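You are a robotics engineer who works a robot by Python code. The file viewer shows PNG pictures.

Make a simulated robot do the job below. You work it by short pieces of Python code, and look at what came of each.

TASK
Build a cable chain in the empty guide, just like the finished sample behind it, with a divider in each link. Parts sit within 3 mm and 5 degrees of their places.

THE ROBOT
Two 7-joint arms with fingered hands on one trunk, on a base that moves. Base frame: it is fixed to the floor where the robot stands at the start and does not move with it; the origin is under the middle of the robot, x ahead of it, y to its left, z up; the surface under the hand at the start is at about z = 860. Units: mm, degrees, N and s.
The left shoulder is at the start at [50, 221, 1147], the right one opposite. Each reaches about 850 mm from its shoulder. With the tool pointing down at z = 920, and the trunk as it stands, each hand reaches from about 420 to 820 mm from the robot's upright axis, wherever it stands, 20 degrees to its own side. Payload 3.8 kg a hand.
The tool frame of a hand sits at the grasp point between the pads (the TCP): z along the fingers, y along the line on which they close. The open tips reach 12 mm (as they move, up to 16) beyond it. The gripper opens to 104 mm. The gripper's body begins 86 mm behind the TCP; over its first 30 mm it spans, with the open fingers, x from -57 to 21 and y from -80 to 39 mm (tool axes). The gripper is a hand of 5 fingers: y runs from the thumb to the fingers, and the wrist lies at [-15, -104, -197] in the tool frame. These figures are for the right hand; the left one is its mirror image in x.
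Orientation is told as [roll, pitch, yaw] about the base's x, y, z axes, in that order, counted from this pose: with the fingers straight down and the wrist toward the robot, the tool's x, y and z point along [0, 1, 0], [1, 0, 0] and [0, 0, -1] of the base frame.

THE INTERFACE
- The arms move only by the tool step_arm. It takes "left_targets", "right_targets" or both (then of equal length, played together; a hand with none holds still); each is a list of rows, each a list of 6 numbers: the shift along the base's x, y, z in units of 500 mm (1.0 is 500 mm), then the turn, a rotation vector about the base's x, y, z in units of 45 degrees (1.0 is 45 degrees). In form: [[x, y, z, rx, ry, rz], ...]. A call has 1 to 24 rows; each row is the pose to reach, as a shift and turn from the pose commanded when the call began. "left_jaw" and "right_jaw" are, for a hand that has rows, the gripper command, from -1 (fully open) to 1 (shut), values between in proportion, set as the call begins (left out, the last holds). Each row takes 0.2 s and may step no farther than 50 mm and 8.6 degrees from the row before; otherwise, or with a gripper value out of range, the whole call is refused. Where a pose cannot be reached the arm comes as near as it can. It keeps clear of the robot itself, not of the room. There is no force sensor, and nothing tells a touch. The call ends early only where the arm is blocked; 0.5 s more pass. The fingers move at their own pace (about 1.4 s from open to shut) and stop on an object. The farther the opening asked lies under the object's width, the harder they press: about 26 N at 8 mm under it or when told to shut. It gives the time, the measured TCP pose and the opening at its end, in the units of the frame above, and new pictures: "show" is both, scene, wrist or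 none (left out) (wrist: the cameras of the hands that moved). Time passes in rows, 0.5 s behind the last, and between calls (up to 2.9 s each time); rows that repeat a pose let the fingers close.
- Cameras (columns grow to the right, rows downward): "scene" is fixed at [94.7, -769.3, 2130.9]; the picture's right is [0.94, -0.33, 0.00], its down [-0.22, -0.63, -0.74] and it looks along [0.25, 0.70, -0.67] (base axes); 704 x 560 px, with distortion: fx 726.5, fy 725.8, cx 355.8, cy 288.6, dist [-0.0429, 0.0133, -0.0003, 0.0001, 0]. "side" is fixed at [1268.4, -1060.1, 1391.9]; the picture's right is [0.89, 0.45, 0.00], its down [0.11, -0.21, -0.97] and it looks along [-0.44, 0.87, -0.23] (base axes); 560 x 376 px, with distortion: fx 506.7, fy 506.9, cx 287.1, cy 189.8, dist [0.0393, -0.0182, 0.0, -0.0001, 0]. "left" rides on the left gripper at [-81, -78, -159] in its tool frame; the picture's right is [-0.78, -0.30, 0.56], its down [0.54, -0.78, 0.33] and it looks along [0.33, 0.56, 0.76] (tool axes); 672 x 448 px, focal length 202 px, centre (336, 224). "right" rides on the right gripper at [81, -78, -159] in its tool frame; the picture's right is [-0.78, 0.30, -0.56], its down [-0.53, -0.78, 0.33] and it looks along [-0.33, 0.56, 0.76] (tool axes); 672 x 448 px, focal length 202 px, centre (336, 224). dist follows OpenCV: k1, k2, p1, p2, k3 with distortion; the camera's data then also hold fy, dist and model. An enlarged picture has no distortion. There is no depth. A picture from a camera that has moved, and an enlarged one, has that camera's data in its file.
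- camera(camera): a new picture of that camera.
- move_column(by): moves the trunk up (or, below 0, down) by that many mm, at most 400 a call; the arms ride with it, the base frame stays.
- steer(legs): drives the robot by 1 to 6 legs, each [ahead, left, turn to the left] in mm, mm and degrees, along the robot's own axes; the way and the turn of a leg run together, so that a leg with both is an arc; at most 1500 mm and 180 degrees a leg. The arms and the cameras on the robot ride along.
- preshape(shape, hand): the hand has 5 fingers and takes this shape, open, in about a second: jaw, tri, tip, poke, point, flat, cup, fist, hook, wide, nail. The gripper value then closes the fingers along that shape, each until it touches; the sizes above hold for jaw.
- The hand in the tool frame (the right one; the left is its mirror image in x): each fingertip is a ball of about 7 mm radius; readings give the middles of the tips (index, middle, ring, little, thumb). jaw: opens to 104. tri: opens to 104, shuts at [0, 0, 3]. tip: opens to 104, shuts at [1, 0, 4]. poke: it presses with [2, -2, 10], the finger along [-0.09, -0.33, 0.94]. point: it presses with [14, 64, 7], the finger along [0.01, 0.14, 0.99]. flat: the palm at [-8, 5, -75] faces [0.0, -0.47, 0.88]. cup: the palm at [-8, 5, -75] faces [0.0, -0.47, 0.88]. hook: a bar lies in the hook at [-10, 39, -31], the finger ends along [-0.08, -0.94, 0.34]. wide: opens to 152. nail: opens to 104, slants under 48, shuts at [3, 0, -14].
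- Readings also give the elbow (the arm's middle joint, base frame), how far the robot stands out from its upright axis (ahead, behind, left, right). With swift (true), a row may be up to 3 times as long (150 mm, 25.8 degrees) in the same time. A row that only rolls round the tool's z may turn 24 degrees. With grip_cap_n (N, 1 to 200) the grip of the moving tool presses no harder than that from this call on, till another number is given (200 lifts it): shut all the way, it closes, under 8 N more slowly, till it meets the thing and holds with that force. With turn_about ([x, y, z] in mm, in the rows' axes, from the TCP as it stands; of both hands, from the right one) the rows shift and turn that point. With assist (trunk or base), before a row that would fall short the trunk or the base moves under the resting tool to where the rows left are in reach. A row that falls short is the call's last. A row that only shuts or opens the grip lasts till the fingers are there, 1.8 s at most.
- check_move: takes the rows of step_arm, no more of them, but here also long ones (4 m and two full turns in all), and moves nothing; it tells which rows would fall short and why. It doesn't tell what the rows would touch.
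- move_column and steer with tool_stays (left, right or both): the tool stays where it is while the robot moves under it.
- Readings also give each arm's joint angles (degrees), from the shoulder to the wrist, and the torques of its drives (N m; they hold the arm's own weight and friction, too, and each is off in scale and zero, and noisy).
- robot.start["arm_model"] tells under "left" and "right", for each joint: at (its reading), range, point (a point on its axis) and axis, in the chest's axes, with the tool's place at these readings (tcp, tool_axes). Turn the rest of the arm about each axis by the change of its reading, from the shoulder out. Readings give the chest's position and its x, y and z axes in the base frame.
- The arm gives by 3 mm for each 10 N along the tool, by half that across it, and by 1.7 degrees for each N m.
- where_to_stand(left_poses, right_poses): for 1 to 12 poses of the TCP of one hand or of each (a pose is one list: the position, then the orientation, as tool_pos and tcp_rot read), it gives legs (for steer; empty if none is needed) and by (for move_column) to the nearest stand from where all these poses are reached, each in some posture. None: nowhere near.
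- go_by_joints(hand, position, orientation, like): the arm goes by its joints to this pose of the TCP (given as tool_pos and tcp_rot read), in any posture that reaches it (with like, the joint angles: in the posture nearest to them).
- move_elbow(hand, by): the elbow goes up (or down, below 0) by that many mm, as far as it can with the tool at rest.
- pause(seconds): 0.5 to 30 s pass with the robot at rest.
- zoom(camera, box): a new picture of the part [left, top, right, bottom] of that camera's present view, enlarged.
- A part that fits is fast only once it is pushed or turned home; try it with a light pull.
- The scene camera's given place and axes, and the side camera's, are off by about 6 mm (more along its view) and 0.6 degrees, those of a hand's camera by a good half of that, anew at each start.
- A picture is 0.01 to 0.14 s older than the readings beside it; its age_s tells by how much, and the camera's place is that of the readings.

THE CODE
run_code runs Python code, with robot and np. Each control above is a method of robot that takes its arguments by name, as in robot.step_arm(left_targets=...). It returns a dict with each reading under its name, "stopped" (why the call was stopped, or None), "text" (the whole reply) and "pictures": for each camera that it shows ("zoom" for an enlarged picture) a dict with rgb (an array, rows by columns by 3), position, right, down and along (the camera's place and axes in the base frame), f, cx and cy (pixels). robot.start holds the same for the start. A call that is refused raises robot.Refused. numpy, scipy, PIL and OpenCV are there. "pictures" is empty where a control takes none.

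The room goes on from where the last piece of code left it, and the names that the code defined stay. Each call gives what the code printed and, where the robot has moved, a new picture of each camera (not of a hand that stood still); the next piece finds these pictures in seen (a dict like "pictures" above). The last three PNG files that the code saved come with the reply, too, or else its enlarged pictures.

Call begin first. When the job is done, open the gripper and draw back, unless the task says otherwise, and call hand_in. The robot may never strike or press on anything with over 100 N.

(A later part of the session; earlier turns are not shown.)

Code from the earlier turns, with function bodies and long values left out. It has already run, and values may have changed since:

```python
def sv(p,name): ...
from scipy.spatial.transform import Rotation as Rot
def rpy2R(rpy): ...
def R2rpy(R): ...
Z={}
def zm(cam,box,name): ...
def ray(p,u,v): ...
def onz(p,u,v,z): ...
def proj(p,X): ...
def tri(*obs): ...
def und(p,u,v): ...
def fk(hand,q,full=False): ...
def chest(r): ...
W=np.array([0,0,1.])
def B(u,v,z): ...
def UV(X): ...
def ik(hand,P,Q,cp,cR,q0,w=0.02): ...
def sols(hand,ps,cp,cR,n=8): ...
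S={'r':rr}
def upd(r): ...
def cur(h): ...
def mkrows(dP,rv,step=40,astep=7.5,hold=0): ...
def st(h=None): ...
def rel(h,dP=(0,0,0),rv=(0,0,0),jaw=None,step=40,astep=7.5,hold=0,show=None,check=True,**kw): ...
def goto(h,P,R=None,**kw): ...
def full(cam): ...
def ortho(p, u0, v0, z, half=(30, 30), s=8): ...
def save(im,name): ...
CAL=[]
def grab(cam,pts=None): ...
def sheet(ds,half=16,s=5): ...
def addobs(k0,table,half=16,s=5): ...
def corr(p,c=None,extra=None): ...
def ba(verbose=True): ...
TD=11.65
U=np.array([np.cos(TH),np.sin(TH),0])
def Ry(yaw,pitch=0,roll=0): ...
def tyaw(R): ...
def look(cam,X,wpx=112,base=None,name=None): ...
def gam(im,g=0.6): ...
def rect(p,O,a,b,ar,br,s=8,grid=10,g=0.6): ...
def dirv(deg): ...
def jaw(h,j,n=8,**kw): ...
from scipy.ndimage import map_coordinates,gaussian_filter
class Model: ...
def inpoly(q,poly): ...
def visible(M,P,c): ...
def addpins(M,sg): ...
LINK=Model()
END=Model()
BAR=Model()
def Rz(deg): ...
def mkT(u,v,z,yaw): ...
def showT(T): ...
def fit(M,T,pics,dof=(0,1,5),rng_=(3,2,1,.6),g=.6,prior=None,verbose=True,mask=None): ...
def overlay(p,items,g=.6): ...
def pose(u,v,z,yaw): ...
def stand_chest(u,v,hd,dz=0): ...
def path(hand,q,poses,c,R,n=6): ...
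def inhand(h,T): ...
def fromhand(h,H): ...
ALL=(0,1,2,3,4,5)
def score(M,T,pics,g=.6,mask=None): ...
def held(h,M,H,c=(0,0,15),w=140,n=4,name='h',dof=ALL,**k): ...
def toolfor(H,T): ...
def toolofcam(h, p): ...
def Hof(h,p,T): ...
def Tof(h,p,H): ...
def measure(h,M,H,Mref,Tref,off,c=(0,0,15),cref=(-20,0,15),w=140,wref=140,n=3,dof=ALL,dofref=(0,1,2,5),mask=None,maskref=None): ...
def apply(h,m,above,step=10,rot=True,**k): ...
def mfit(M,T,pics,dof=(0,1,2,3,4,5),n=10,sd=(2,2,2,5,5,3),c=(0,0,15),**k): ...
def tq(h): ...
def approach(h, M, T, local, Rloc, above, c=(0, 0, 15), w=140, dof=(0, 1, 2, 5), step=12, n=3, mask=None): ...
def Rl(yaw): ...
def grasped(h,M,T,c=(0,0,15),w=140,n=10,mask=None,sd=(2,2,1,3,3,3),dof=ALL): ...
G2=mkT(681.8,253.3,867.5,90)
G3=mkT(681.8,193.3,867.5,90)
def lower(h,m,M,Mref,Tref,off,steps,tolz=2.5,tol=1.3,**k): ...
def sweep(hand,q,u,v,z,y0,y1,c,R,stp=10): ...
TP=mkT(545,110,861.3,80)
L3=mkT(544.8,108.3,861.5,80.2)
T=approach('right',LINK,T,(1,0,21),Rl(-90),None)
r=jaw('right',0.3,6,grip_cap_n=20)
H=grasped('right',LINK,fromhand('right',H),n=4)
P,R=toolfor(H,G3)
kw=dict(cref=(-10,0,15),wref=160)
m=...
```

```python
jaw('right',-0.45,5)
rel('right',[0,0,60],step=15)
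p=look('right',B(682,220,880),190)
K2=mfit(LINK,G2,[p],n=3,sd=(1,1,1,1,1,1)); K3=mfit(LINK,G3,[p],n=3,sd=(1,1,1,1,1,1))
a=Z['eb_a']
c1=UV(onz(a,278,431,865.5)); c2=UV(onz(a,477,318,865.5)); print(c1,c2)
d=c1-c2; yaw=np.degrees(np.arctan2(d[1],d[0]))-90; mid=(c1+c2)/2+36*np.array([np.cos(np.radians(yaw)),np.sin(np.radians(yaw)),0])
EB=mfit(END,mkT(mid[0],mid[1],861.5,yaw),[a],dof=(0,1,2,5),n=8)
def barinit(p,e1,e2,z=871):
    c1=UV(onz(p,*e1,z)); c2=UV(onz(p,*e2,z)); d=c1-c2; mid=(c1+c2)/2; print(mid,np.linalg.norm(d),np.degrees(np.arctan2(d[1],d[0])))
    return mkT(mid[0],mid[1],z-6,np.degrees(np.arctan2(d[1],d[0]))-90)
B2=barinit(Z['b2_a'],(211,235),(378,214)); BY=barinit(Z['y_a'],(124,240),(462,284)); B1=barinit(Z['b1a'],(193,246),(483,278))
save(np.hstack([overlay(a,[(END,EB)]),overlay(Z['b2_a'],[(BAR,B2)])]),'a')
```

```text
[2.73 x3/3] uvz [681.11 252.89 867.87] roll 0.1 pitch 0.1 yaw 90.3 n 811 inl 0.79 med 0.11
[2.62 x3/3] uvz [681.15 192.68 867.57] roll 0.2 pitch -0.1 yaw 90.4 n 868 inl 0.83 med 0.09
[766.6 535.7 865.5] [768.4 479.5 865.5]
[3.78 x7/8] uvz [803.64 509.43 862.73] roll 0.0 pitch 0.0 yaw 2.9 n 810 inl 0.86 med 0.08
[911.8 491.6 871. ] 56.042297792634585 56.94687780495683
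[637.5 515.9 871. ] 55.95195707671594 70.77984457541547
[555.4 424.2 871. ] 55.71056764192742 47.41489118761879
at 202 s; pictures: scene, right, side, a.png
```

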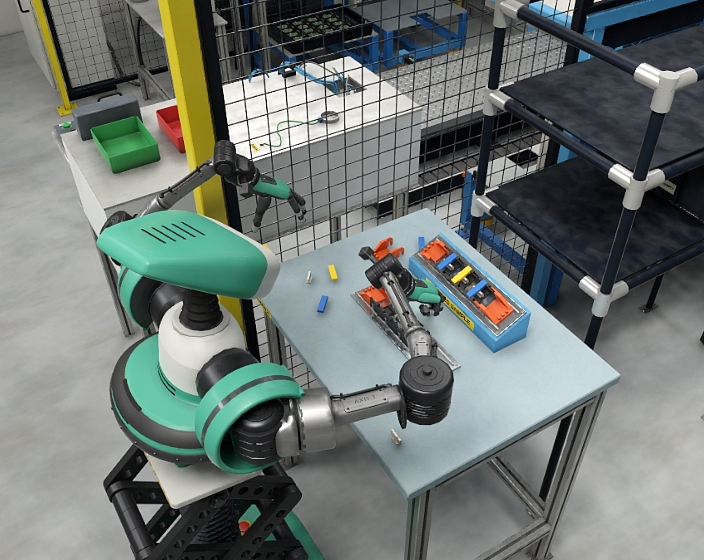

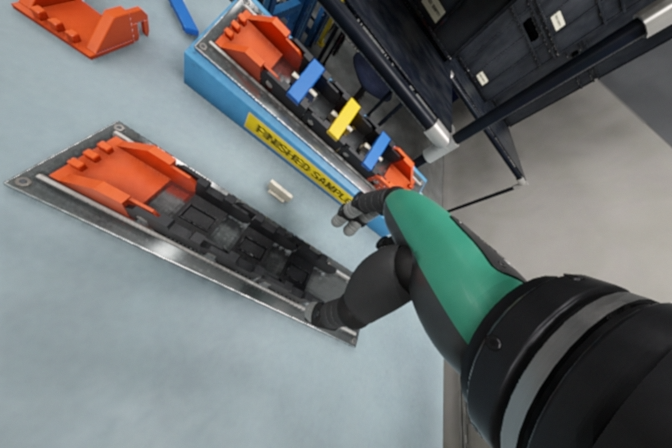

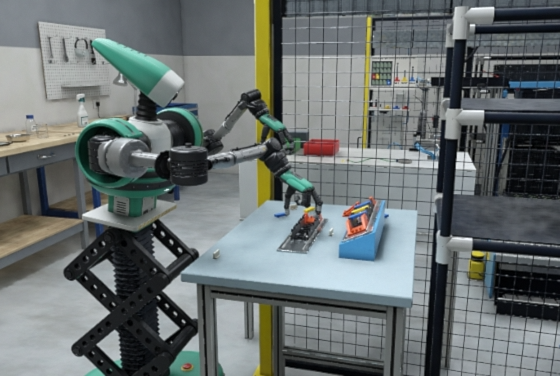

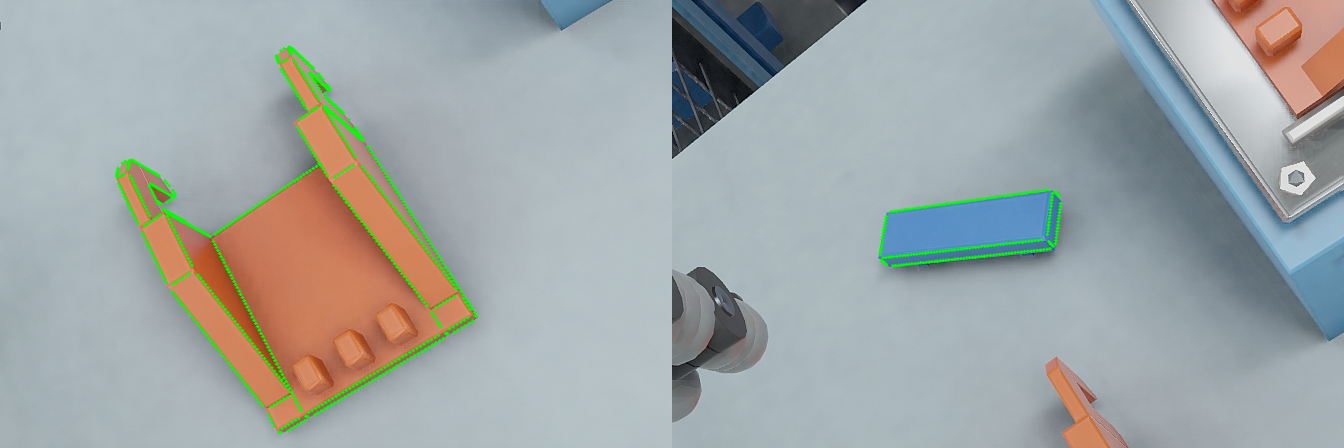

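```python
pa=corr(CAL[2]['full']); pb=corr(CAL[7]['full']); pc=corr(CAL[1]['full'])
pics=[corr(d['full']) for d in CAL if d['cam']=='left']
best=[]
for v in range(660,780,4):
    ims=[]
    for p in (pics[1],pics[7],pics[2],pics[0]):
        im=rect(p,B(0,v,0),U,W,(850,1150),(880,1150),1,0,1).astype(float).mean(2); im=im-gaussian_filter(im,4); ims.append(im)
    s=sum((ims[i]*ims[j]).mean()/ims[i].std()/ims[j].std() for i in range(4) for j in range(i)); best.append((round(s,2),v))
print(sorted(best)[::-1][:6])
def clear(hand,q,c,R):
    P,Q,pts,ax=fk(hand,q,True); pts=UV(pts@R.T+c); chain=[pts[1],pts[3],pts[5],UV(R@P+c)]
    s=np.concatenate([np.linspace(a,b,15) for a,b in zip(chain[:-1],chain[1:])])
    du=np.maximum(377-s[:,0],0); dv=np.maximum(np.where(s[:,0]<445,683,710)-s[:,1],0)
    return np.hypot(du,dv).min()
for stt in [(200,150,0),(230,150,-10),(230,120,-15),(230,200,-15)]:
    c,R=stand_chest(*stt); print(stt)
    for nm,ps in dict(end=pose(808,509,883,-87),b2=pose(912,492,875,-33)).items():
        for mg,q in sols('left',ps,c,R,10)[:4]:
            print('  ',nm,q.round(),round(mg),'clear',round(clear('left',q,c,R)),UV(R@fk('left',q,True)[2][3]+c).round())
for stt in [(200,300,20),(220,330,30),(220,280,35)]:
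    c,R=stand_chest(*stt); print(stt)
    for nm,ps in dict(end=pose(808,509,883,93),b2=pose(912,492,875,57),b2b=pose(912,492,875,-33)).items():
        for mg,q in sols('right',ps,c,R,10)[:2]:
            print('  R',nm,q.round(),round(mg),UV(R@fk('right',q,True)[2][3]+c).round())
```

```text
[(np.float64(1.2), 716), (np.float64(1.19), 720), (np.float64(0.96), 712), (np.float64(0.9), 724), (np.float64(0.73), 708), (np.float64(0.59), 728)]
(200, 150, 0)
   end [  85.   33.  -60.   21.  101.  -95. -100.] 19 clear 96 [ 506.  508. 1104.]
   end [  98.   14.  125.   21.  -92.  -97. -120.] 18 clear 96 [ 528.  465. 1131.]
   end [ 83.  31. -47.  21. -91.  97.  80.] 18 clear 96 [ 507.  504. 1100.]
   end [  82.   30.  -39.   21.   82.  -98. -100.] 17 clear 96 [ 508.  503. 1096.]
   b2 [ 84.  31. -62.  27. -88.  61. 133.] 25 clear 149 [ 510.  497. 1095.]
   b2 [ 79.  26. -34.  27.  67. -66. -48.] 25 clear 149 [ 512.  486. 1080.]
   b2 [  80.   28.  -45.   27. -103.   64.  133.] 25 clear 149 [ 511.  491. 1085.]
   b2 [  79.   26.  -33.   27. -113.   66.  132.] 25 clear 149 [ 512.  485. 1080.]
(230, 150, -10)
   end [ 95.  69. -98.  61. -48.  79.  88.] 36 clear 96 [ 494.  594. 1136.]
   end [ 93.  69. -95.  61. 131. -80. -92.] 33 clear 96 [ 493.  594. 1133.]
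   end [ 71.  67. -61.  61. -64.  86.  92.] 29 clear 96 [ 489.  592. 1096.]
   end [ 51.  56. -21.  61.  93. -98. -85.] 17 clear 96 [ 494.  569. 1041.]
   b2 [ 79.  64. -74.  64. 102. -52. -32.] 62 clear 129 [ 505.  581. 1104.]
   b2 [ 52.  51. -22.  64.  72. -69. -33.] 46 clear 149 [ 506.  550. 1029.]
   b2 [ 88.  65. -89.  64. -71.  48. 147.] 25 clear 129 [ 507.  581. 1122.]
   b2 [ 66.  62. -53.  64. -89.  58. 149.] 23 clear 135 [ 504.  575. 1077.]
(230, 120, -15)
   end [ 49.  72. -33.  59. -70.  92.  90.] 23 clear 96 [ 493.  560. 1082.]
   end [ 44.  68. -20.  59. -77.  96.  91.] 19 clear 96 [ 494.  554. 1065.]
   end [ 43.  67. -18.  60. 101. -96. -89.] 19 clear 96 [ 495.  552. 1061.]
   end [ 41.  64. -13.  59. -83.  99.  91.] 16 clear 96 [ 496.  547. 1052.]
   b2 [ 63.  72. -55.  64. 101. -55. -36.] 60 clear 149 [ 504.  555. 1095.]
   b2 [ 47.  66. -28.  64.  88. -63. -35.] 52 clear 149 [ 504.  545. 1061.]
   b2 [ 45.  64. -22.  64.  84. -65. -36.] 50 clear 149 [ 505.  541. 1051.]
   b2 [ 42.  58. -11.  64.  76. -70. -36.] 45 clear 149 [ 507.  529. 1031.]
(230, 200, -15)
   end [ 82.  78. -82.  74. -54.  75.  97.] 40 clear 63 [ 493.  647. 1126.]
   end [ 78.  78. -76.  74. 125. -76. -83.] 39 clear 63 [ 492.  647. 1122.]
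   end [ 73.  77. -70.  74. 123. -77. -82.] 38 clear 63 [ 492.  647. 1117.]
   end [ 58.  75. -51.  74. 118. -80. -81.] 35 clear 64 [ 490.  646. 1099.]
   b2 [ 42.  57. -17.  75.  72. -67. -23.] 48 clear 108 [ 509.  602. 1023.]
   b2 [ 40.  54. -12.  75.  68. -70. -24.] 45 clear 117 [ 511.  593. 1011.]
   b2 [-45. 123.  18.  75. -28.  28. 137.] 21 clear 116 [ 542.  594. 1224.]
   b2 [ 49.  15.  34.  75.  18. -94. -50.] 21 clear 149 [553. 435. 952.]
(200, 300, 20)
  R end [ 77.  11. -54.  49.  80. -71. -47.] 34 [ 594.  175. 1055.]
  R end [ 75.   9. -49.  49.  75. -73. -48.] 32 [ 590.  180. 1048.]
  R b2 [ 81.  -2. -28.  22.  43. -59. -29.] 20 [ 583.  231. 1085.]
  R b2 [ 83.   0. -45.  22.  59. -57. -27.] 20 [ 587.  225. 1091.]
(220, 330, 30)
  R end [ 72.  40. -61.  78.  88. -65. -34.] 50 [ 651.  130. 1053.]
  R end [ 71.  40. -60.  78.  87. -66. -34.] 49 [ 650.  130. 1051.]
  R b2 [ 82.  39. -76.  67.  78. -52.  -1.] 62 [ 661.  141. 1087.]
  R b2 [ 64.  30. -40.  67.  56. -66.  -9.] 49 [ 638.  166. 1018.]
  R b2b [  86.   17.  -80.   52. -139.   93.  -83.] 22 [ 648.  254. 1092.]
  R b2b [  85.   17.  -77.   52. -142.   93.  -84.] 22 [ 647.  254. 1086.]
(220, 280, 35)
  R end [ 65.  36. -48.  76.  78. -70. -32.] 45 [ 656.  130. 1027.]
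  R end [ 62.  33. -42.  76.  73. -74. -33.] 41 [ 649.  138. 1012.]
  R b2 [ 81.  39. -74.  65.  75. -52.   3.] 62 [ 675.  129. 1084.]
  R b2 [ 64.  30. -40.  65.  53. -66.  -5.] 49 [ 652.  153. 1020.]
  R b2b [  87.   15.  -80.   45. -139.   92.  -82.] 23 [ 648.  254. 1095.]
  R b2b [ 80.  12. -62.  44.  24. -95.  92.] 20 [ 639.  258. 1070.]
at 202 s; pictures: none, as the robot has not moved
```

```python
goto('right',B(600,-130,1060),Ry(20))
upd(robot.preshape(shape='tri',hand='left'))
goto('left',B(560,400,1060),Ry(-20),jaw=-0.55); st('left')
goto('left',B(640,330,1040),Ry(-40)); st('left')
goto('left',B(700,330,1030),Ry(-50)); st()
```

```text
left uvz [ 563.7  398.3 1060.5] rpy [  0.1   0.3 -19.9] w 78.6 q [-14. 105.  40. 130.  93. -62.  32.] elb [ 229.  669. 1226.]
left uvz [ 637.9  331.2 1040.8] rpy [ -0.2  -0.3 -40.2] w 79.7 q [-34. 126.  48. 111. 111. -44.   6.] elb [ 314.  619. 1277.]
left uvz [ 699.5  330.7 1028.2] rpy [ -0.4   0.  -49.9] w 79.7 q [-48. 133.  56.  92. 124. -47. -19.] elb [ 362.  589. 1257.]
right uvz [ 599.5 -132.5 1060.7] rpy [-0.3 -0.1 20.1] w 74.7 q [102.  86. -76. 119.  90. -71.  15.] elb [ 234. -337. 1163.]
at 209 s; pictures: scene, right, left, side
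```

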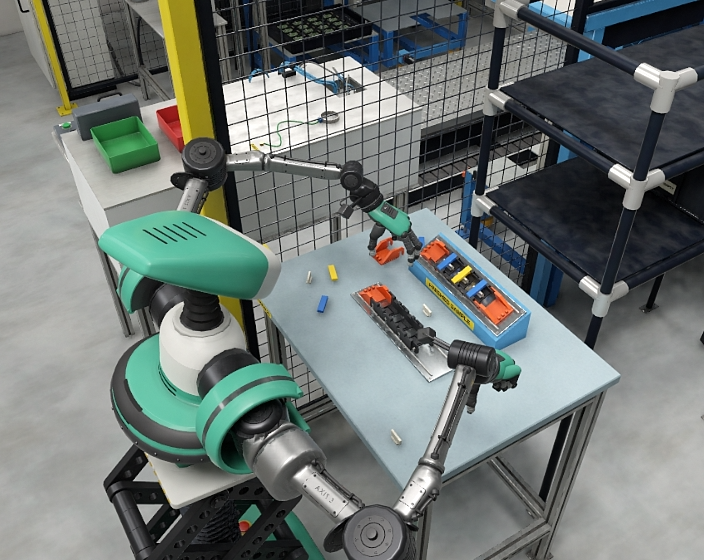

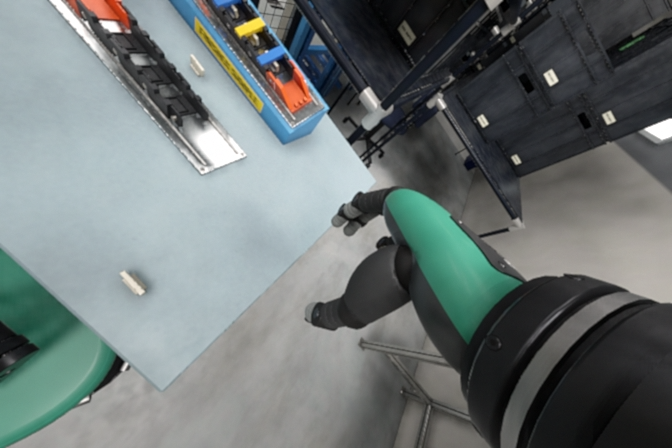

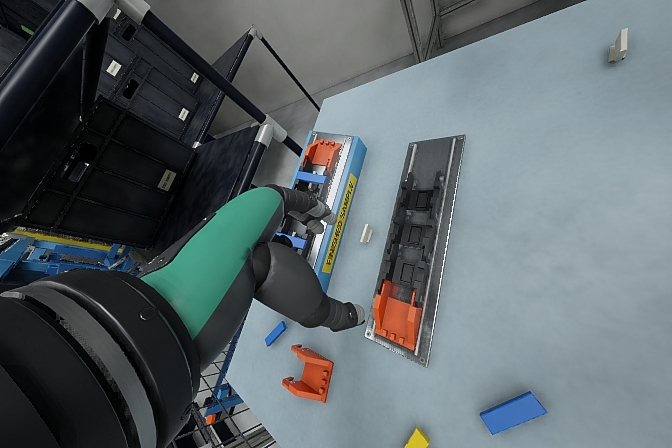

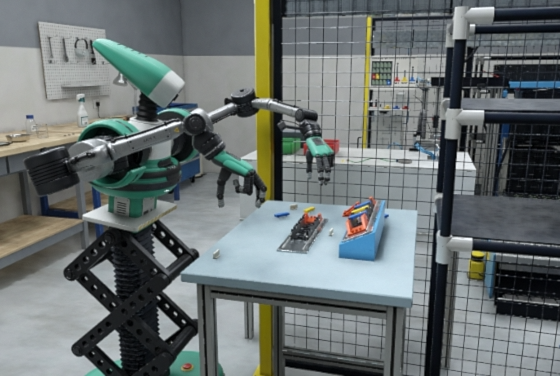

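```python
q=np.array(S['r']['left_joint angles'])
for stt in [(215,150,-6),(225,140,-10)]:
    c,R=stand_chest(*stt)
    e,mm,q2=path('left',q,[(800,290,1030,-56),(800,509,980,-87),(808,509,883,-87)],c,R); print(stt,e,mm,q2.round(),clear('left',q2,c,R))
    e,mm,q2=path('left',q,[(800,290,1030,-56),(912,492,980,-33),(912,492,875,-33)],c,R); print(stt,e,mm,q2.round(),clear('left',q2,c,R))
c,R=chest(S['r']); P,Q=cur('left')
for q0 in ([70,40,-60,90,80,-60,-20],[90,50,-90,90,100,-50,-20],[120,50,-120,90,120,-50,-20]):
    qn,e=ik('left',P,Q,c,R,q0); print(qn.round(),e)
    for t in np.linspace(0,1,6):
        qq=q+(qn-q)*t; Pp,_,pts,_=fk('left',qq,True); print('   ',UV(R@Pp+c).round(),UV(R@pts[3]+c).round(),round(clear('left',qq,c,R)))
```

```text
(215, 150, -6) 6.549873777474486 3.0 [ -63.  128.   38.   54.  161.  -73. -104.] 100.46690801691943
(215, 150, -6) 4.275913324671504 3.0 [-63. 135.  33.  55. 161. -37. -54.] 152.05345820377727
(225, 140, -10) 0.1435408749375066 3.0 [ -63.  117.   44.   57.  153.  -75. -102.] 95.99090934965272
(225, 140, -10) 0.15526750702293277 3.0 [-63. 122.  42.  60. 145. -39. -48.] 148.6209859497318
[ 82.  46. -55.  91.  85. -77. -10.] 0.010666878725735796
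    [ 699.  330. 1028.] [ 363.  590. 1258.] 94
    [ 686.  546. 1078.] [ 265.  649. 1260.] 54
    [ 636.  649. 1050.] [ 205.  681. 1196.] 0
    [638. 615. 990.] [ 218.  681. 1113.] 0
    [679. 483. 980.] [ 296.  648. 1070.] 49
    [ 700.  331. 1028.] [ 389.  589. 1103.] 94
[104.  52. -86.  91. 101. -63. -11.] 0.01244906204710954
    [ 699.  330. 1028.] [ 363.  590. 1258.] 94
    [ 686.  553. 1081.] [ 259.  648. 1268.] 53
    [ 639.  649. 1049.] [ 197.  680. 1205.] 0
    [651. 592. 992.] [ 219.  682. 1128.] 0
    [689. 449. 991.] [ 300.  655. 1109.] 46
    [ 700.  331. 1028.] [ 377.  605. 1172.] 78
[ 127.   49. -117.   91.  119.  -50.  -17.] 0.15685084842486627
    [ 699.  330. 1028.] [ 363.  590. 1258.] 94
    [ 683.  567. 1081.] [ 248.  650. 1269.] 46
    [ 641.  643. 1036.] [ 190.  682. 1196.] 0
    [668. 545. 985.] [ 231.  680. 1125.] 7
    [695. 388. 996.] [ 320.  648. 1138.] 53
    [ 699.  331. 1028.] [ 366.  596. 1240.] 87
at 209 s; pictures: none, as the robot has not moved
```

```python
r=upd(robot.steer(legs=[[0,-220,0]])); print(UV(np.r_[r['robot x, y, heading'][:2],0]),r['robot x, y, heading']); st()
c,R=chest(r)
P=B(700,200,1040)
qn,e=ik('left',P,Ry(-50),c,R,[70,45,-50,90,85,-75,-20]); print(qn.round(),e)
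q=np.array(r['left_joint angles'])
print([round(clear('left',q+(qn-q)*t,c,R)) for t in np.linspace(0,1,9)])
try:
    r=upd(robot.go_by_joints(hand='left',position=list(P),orientation=[0,0,-50+TD],like=list(qn))); st()
except robot.Refused as e: print('refused',e)
```

```text
[130.7 -50.4   0. ] [138.2, -23.0, 12.2]
left uvz [ 699.6  112.3 1028.4] rpy [  0.1  -0.1 -49.9] w 79.7 q [-48. 133.  56.  92. 124. -47. -19.] elb [ 365.  374. 1260.]
right uvz [ 601.5 -351.6 1060. ] rpy [-0.1 -0.1 20. ] w 74.7 q [102.  86. -76. 119.  90. -70.  15.] elb [ 237. -556. 1162.]
[ 77.  52. -45.  88.  89. -82. -21.] 0.005436155530653227
[310, 282, 257, 220, 193, 196, 229, 262, 288]
left uvz [ 699.5  200.5 1039.1] rpy [  0.    0.  -50.3] w 79.7 q [ 75.  52. -43.  88.  88. -83. -22.] elb [ 367.  393. 1092.]
right uvz [ 601.7 -351.6 1059.6] rpy [-0.1 -0.1 20. ] w 74.7 q [112.  86. -86. 119.  91. -70.  15.] elb [ 235. -555. 1164.]
at 216 s; pictures: scene, right, left, side
```

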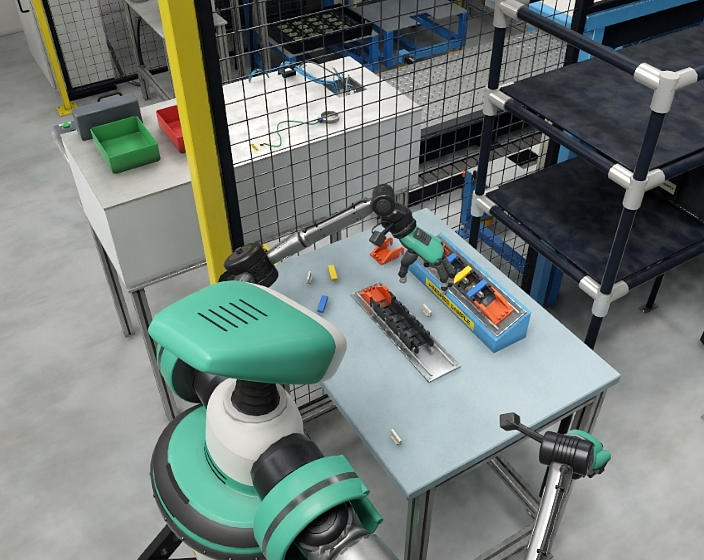

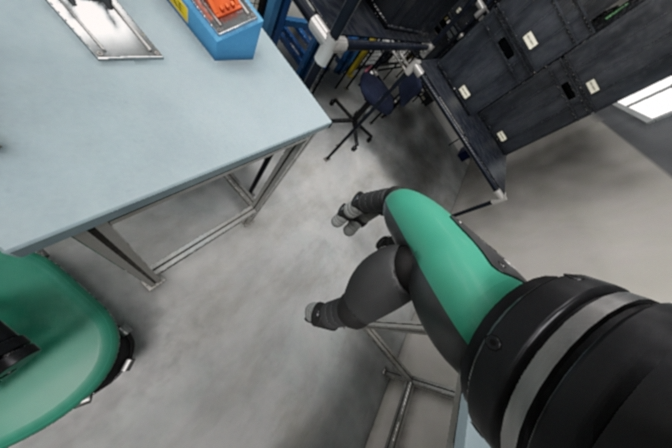

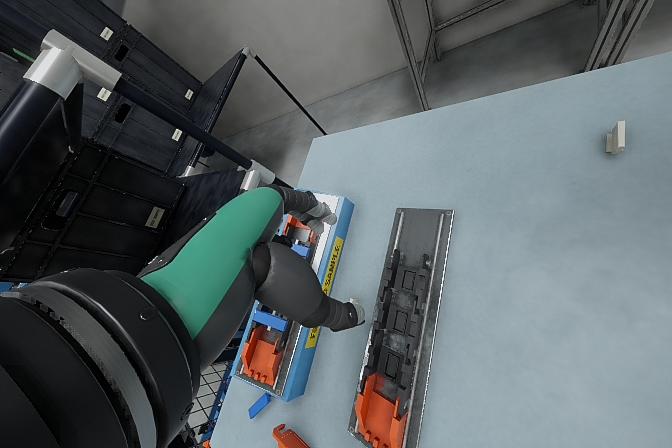

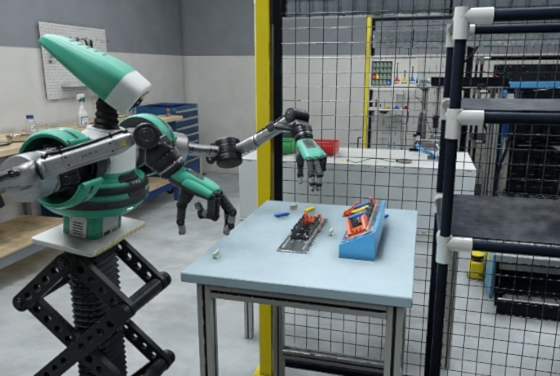

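```python
def drive(*wps):
    r=S['r']; x,y,hd=r['robot x, y, heading']; p=UV(np.array([x,y,0]))[:2]; hd-=TD; legs=[]
    for (u,v,h) in wps:
        if abs(h-hd)>0.7: legs.append([0,0,h-hd]); hd=h
        d=np.array([u,v])-p; a=np.radians(hd)
        if np.linalg.norm(d)>3: legs.append([d[0]*np.cos(a)+d[1]*np.sin(a),-d[0]*np.sin(a)+d[1]*np.cos(a),0])
        p=np.array([u,v])
    r=upd(robot.steer(legs=[[float(k) for k in l] for l in legs])); x,y,hd=r['robot x, y, heading']; print('robot',UV(np.array([x,y,0]))[:2],round(hd-TD,1)); st()
drive((135,150,-6),(215,150,-6))
```

```text
robot [213.2 152.1] -6.2
left uvz [ 809.7  329.3 1039. ] rpy [  0.2   0.1 -57.1] w 79.7 q [ 75.  52. -43.  88.  88. -83. -22.] elb [ 500.  562. 1094.]
right uvz [ 647.7 -206.7 1059.4] rpy [ 0.   0.2 13.2] w 74.7 q [112.  86. -86. 119.  91. -70.  15.] elb [ 255. -366. 1165.]
at 219 s; pictures: scene, right, left, side
```

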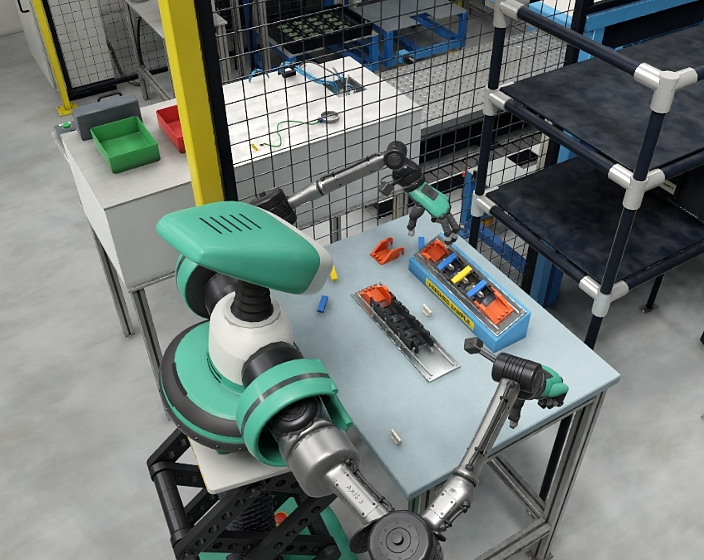

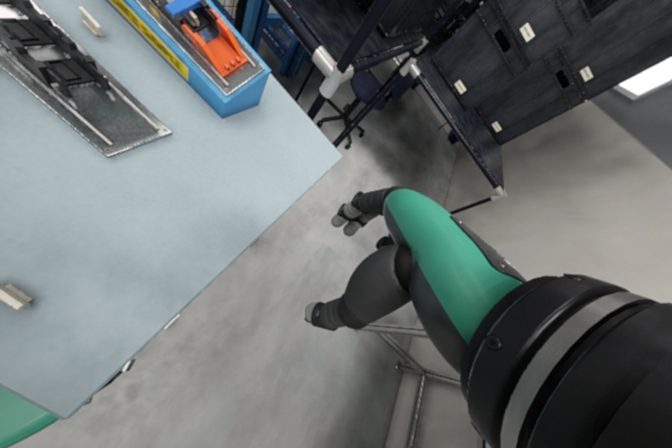

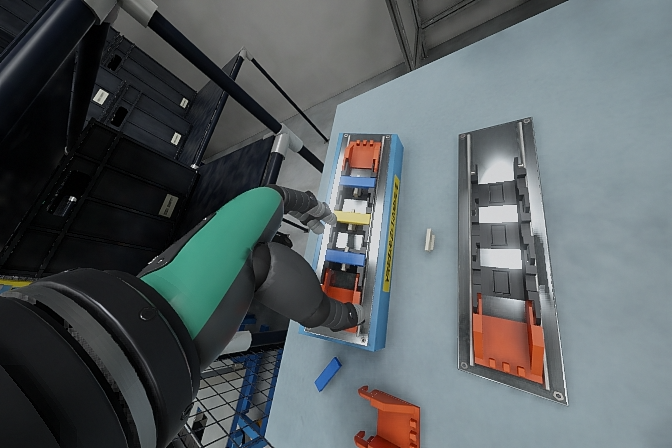

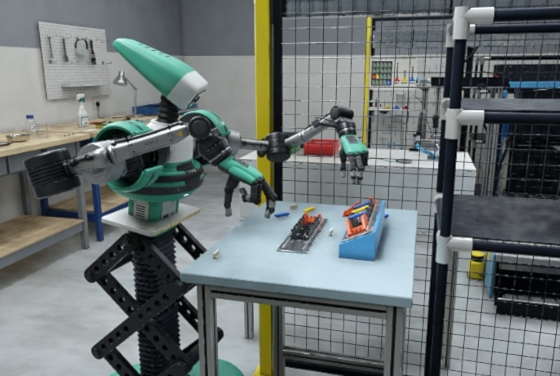

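```python
look('left',B(860,250,930),150,name='smp1')
goto('left',B(808,440,1010),Ry(-75)); st('left')
look('left',B(860,290,930),130,name='smp2')
look('left',B(912,492,868),112,name='b2_b')
goto('left',B(808,505,975),Ry(-87)); st('left')
```

```text
left uvz [ 809.   441.2 1010.9] rpy [  0.   -0.5 -75.1] w 79.7 q [ 73.  55. -38.  70.  98. -94. -57.] elb [ 487.  575. 1092.]
left uvz [805.2 503.8 975.2] rpy [ -0.3   0.4 -86.7] w 79.7 q [  76.   52.  -40.   54.   97. -103.  -80.] elb [ 498.  564. 1096.]
at 222 s; pictures: scene, left, side, smp1.png, smp2.png, b2_b.png
```

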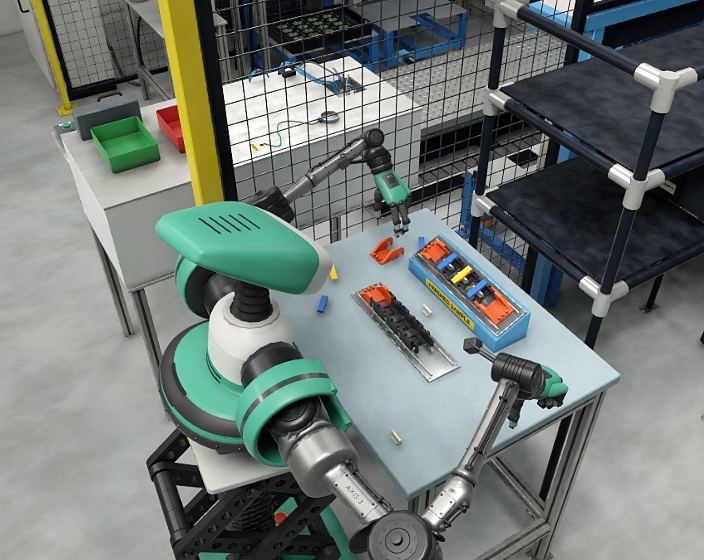

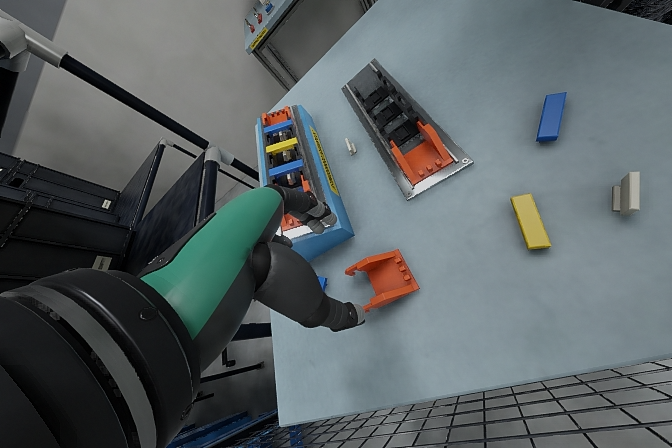

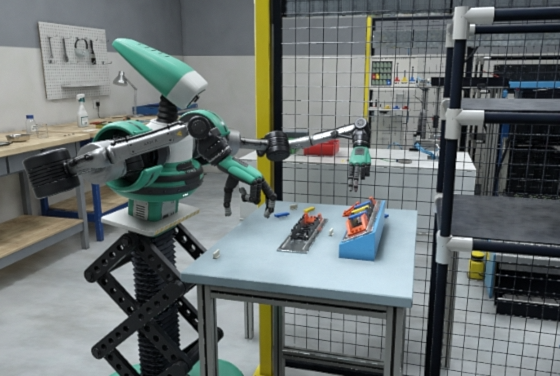

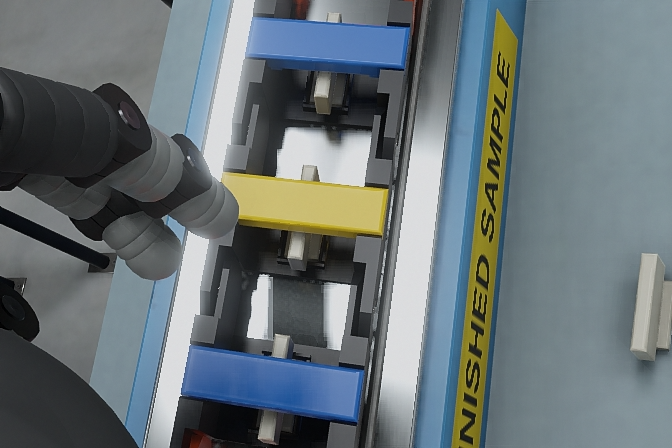

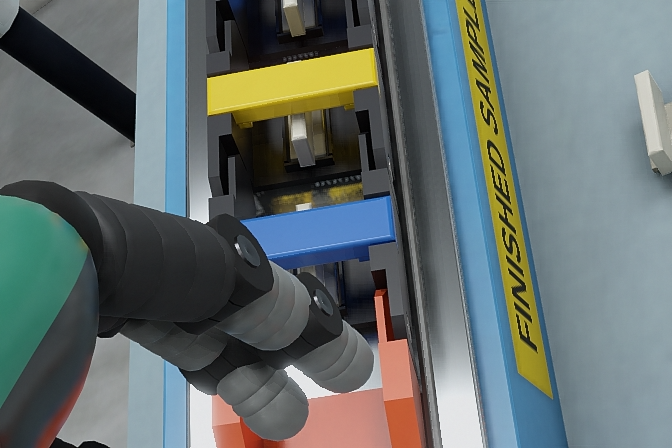

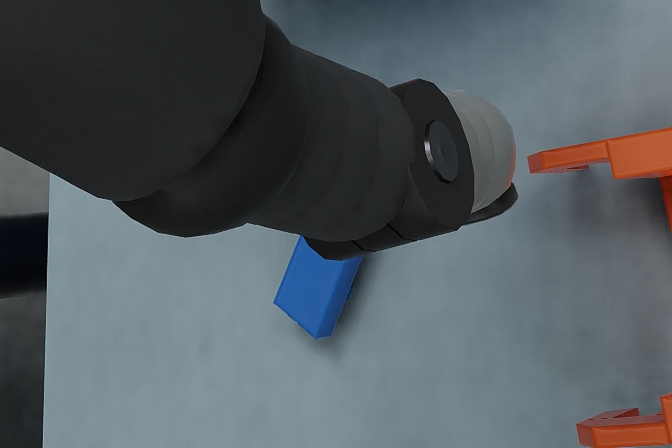

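```python
T=approach('left',END,EB,(4,0,21),Rl(-90),40,w=130)
T=approach('left',END,T,(4,0,21),Rl(-90),0,step=8,w=130)
T=approach('left',END,T,(4,0,21),Rl(-90),None,w=130); st('left')
r=jaw('left',0.3,6,grip_cap_n=20); print(r['left_gripper_width'],r['left_fingertips'])
H=grasped('left',END,T,w=130)
rel('left',[0,0,70],step=15)
H=grasped('left',END,fromhand('left',H),n=4,w=130); st('left')
```

```text
[3.53 x3/3] uvz [803.85 508.41 861.56] roll 0.0 pitch 0.0 yaw 2.9 n 768 inl 0.83 med 0.09
   tool off (part frame) [-2.3 -5.1 91.8]
[3.43 x2/3] uvz [804.09 508.22 860.09] roll 0.0 pitch 0.0 yaw 2.9 n 760 inl 0.83 med 0.06
   tool off (part frame) [ 1.5  0.4 40.8]
[3.18 x3/3] uvz [804.31 508.88 861.33] roll 0.0 pitch 0.0 yaw 2.9 n 703 inl 0.91 med 0.07
   tool off (part frame) [0.1 0.2 0.2]
left uvz [807.9 510.2 882.9] rpy [  0.1   0.  -87.2] w 79.7 q [ 68.  51. -42.  49.  97. -95. -89.] elb [ 494.  561. 1067.]
47.4 [[-9.2, 31.6, 4.2], [8.6, 33.5, 4.1], [25.4, -6.4, -64.8], [37.4, -5.6, -70.5], [0.6, -33.2, 3.6]]
[2.79 x6/10] uvz [804.29 508.01 860.87] roll -0.3 pitch -0.8 yaw 2.7 n 629 inl 0.94 med 0.05
H [-4.   1.2 21.7]
[2.82 x2/4] uvz [804.85 506.58 930.69] roll -0.5 pitch -1.4 yaw 3.1 n 627 inl 0.93 med 0.05
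H [-4.1  1.4 21.9]
left uvz [807.9 509.3 951.9] rpy [  0.1   0.1 -87.2] w 47.3 q [  74.   52.  -40.   52.   96. -102.  -83.] elb [ 497.  563. 1090.]
at 230 s; pictures: scene, left, side, ap.png
```

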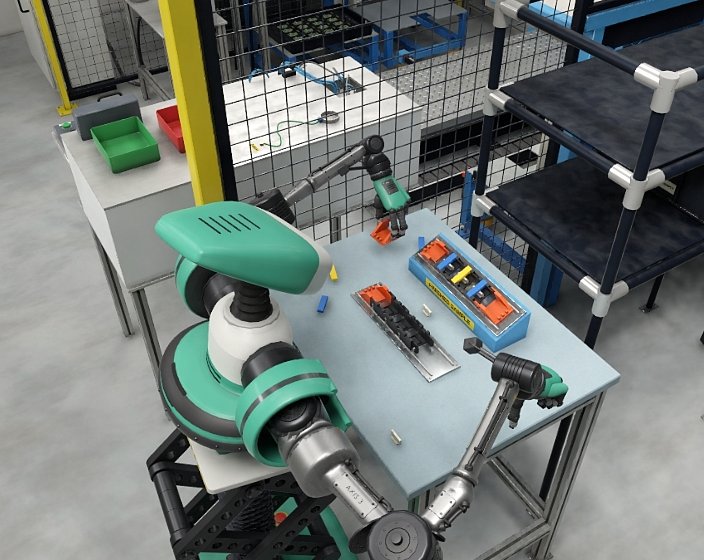

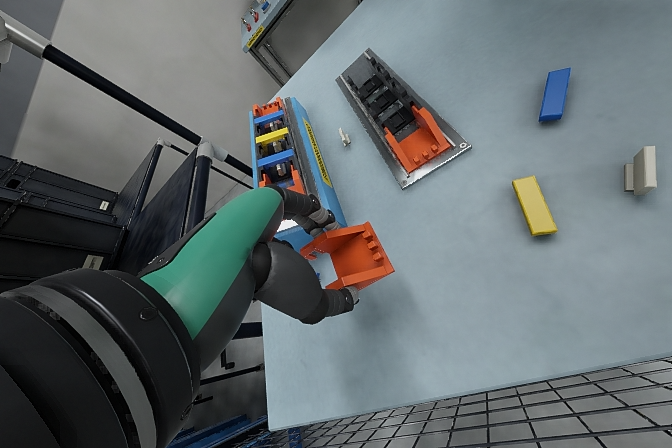

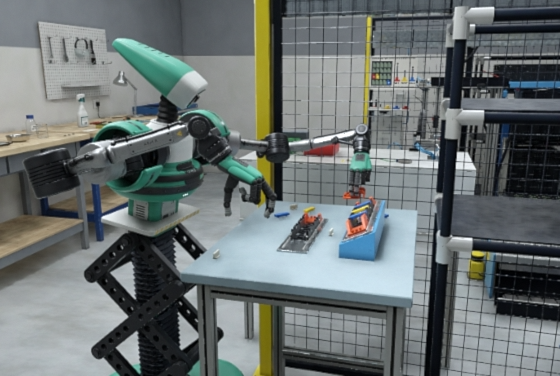

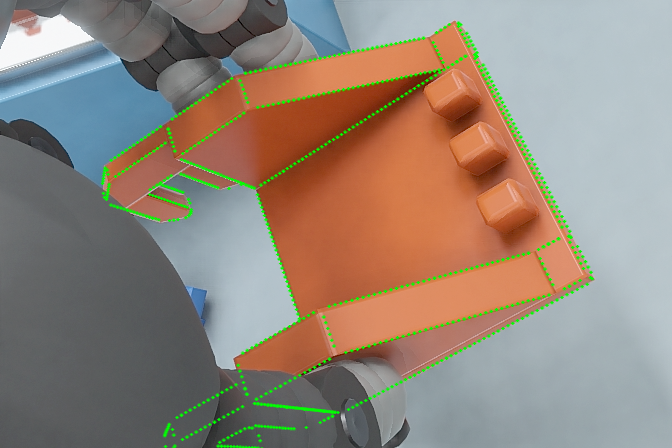

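```python
HE=H
goto('left',B(790,490,1040),Ry(-80),step=25); st('left')
for (u,v,z,y) in [(790,380,1050,-65),(790,260,1050,-45),(750,170,1030,-25),(700,140,1000,-5)]:
    goto('left',B(u,v,z),Ry(y),step=25,astep=6); st('left')
    e=UV(S['r']['left_elbow'])
    if e[1]>595: print('elbow near'); break
```

```text
left uvz [ 789.1  489.2 1041.1] rpy [  0.1   0.1 -80.1] w 47.3 q [  78.   57.  -38.   65.  100. -103.  -65.] elb [ 482.  583. 1113.]
left uvz [ 790.5  378.5 1048.8] rpy [  0.1  -0.4 -65. ] w 47.3 q [ 73.  56. -38.  86.  95. -89. -34.] elb [ 485.  579. 1092.]
left uvz [ 788.4  261.8 1049.9] rpy [ -0.1   0.  -45.4] w 46.7 q [ 77.  47. -46.  98.  76. -83.   3.] elb [ 513.  544. 1094.]
left uvz [ 751.   169.4 1031.4] rpy [  0.1   0.2 -24.6] w 47.1 q [ 80.  38. -55. 110.  57. -90.  41.] elb [ 543.  500. 1086.]
left uvz [699.8 141.  999.3] rpy [-0.4 -0.3 -5. ] w 46.8 q [  78.   32.  -62.  118.   45. -103.   70.] elb [ 553.  470. 1073.]
at 237 s; pictures: scene, left, side
```

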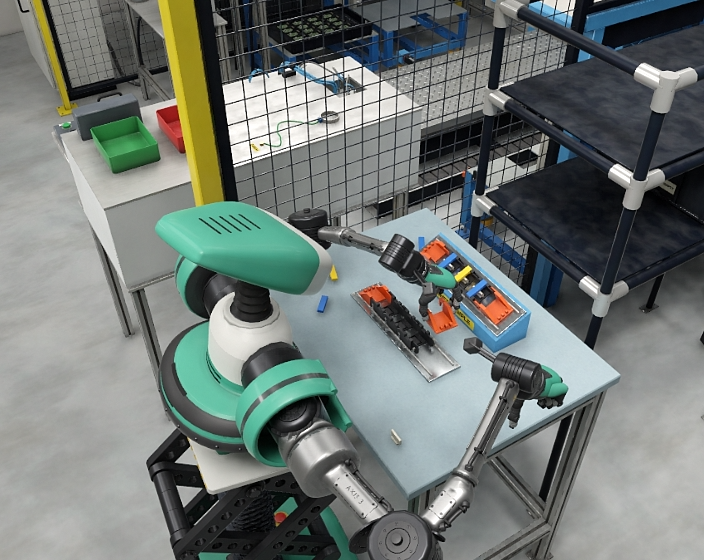

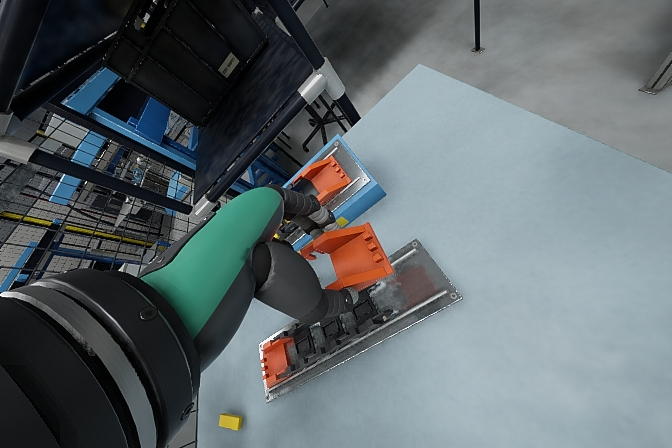

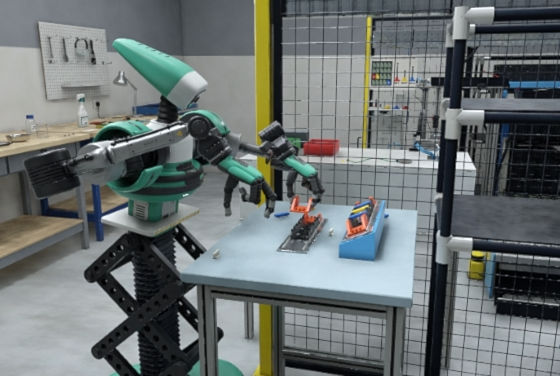

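```python
G3=mkT(681.5,193.0,867.4,90.2); G4=mkT(681.7,133.0,867.2,90.2)
P,R=toolfor(HE,G4)
goto('left',P+W*45,R,step=15); st('left')
goto('right',B(640,-110,960),Ry(55)); st('right')
def two(M,Tguess,Mref,Tref,off,cam,c=(0,0,15),cref=(-10,0,15),w=130,dof=ALL,dofref=(0,1,2,5),n=4,name='t',mask=None,maskref=None):
    b=full(cam)
    p=look(cam,(Tguess[0]+Tguess[1]@np.array(c)+Tref[0]+Tref[1]@np.array(cref))/2,w,base=b)
    T=mfit(M,Tguess,[p],dof=dof,n=n,sd=(1.5,1.5,1.5,1,1,1),c=c,mask=mask); F=mfit(Mref,Tref,[p],dof=dofref,n=n,sd=(1.5,1.5,1,1,1,1),mask=maskref)
    G=(F[0]+F[1]@np.array(off,float),F[1]); d=UV(G[0]-T[0]); rv=Rot.from_matrix(G[1]@T[1].T).as_rotvec()
    print(cam,'to go',np.array2string(d,precision=2),'rot',np.degrees(UV(rv)).round(1))
    save(overlay(p,[(M,T),(Mref,F)]),name)
    return dict(T=T,F=F,G=G,d=d,rv=rv,p=p)
Tg=fromhand('left',HE)
o=two(END,Tg,LINK,G3,(-60,0,0),'right',name='t1')
HE=grasped('left',END,Tg,n=3,w=130)
p=look('left',B(682,150,880),220); save(overlay(p,[(END,Tof('left',p,HE)),(LINK,G3)]),'t2')
```

```text
left uvz [680.3 136.4 932.7] rpy [-0.7  0.7 -0.2] w 46.8 q [  71.   32.  -68.  121.   37. -102.   78.] elb [ 542.  470. 1039.]
right uvz [ 639.5 -111.1  959.7] rpy [-0.3 -0.2 55.1] w 74.7 q [ 99.  78. -90. 117. 106. -57. -26.] elb [ 298. -358. 1152.]
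[3.09 x1/4] uvz [680.01 134.37 912.08] roll 0.6 pitch 0.1 yaw 90.1 n 655 inl 0.76 med 0.11
[2.09 x1/4] uvz [678.65 190.21 870.13] roll 0.0 pitch 0.0 yaw 92.6 n 528 inl 0.55 med 0.22
right to go [  1.32  -4.1  -41.95] rot [ 0.1 -0.6  2.4]
[2.97 x1/3] uvz [680.86 131.6  913.19] roll 0.7 pitch 0.5 yaw 90.1 n 622 inl 0.89 med 0.05
H [-3.9  0.3 21.1]
at 240 s; pictures: scene, right, left, side, t1.png, ap.png, t2.png
```

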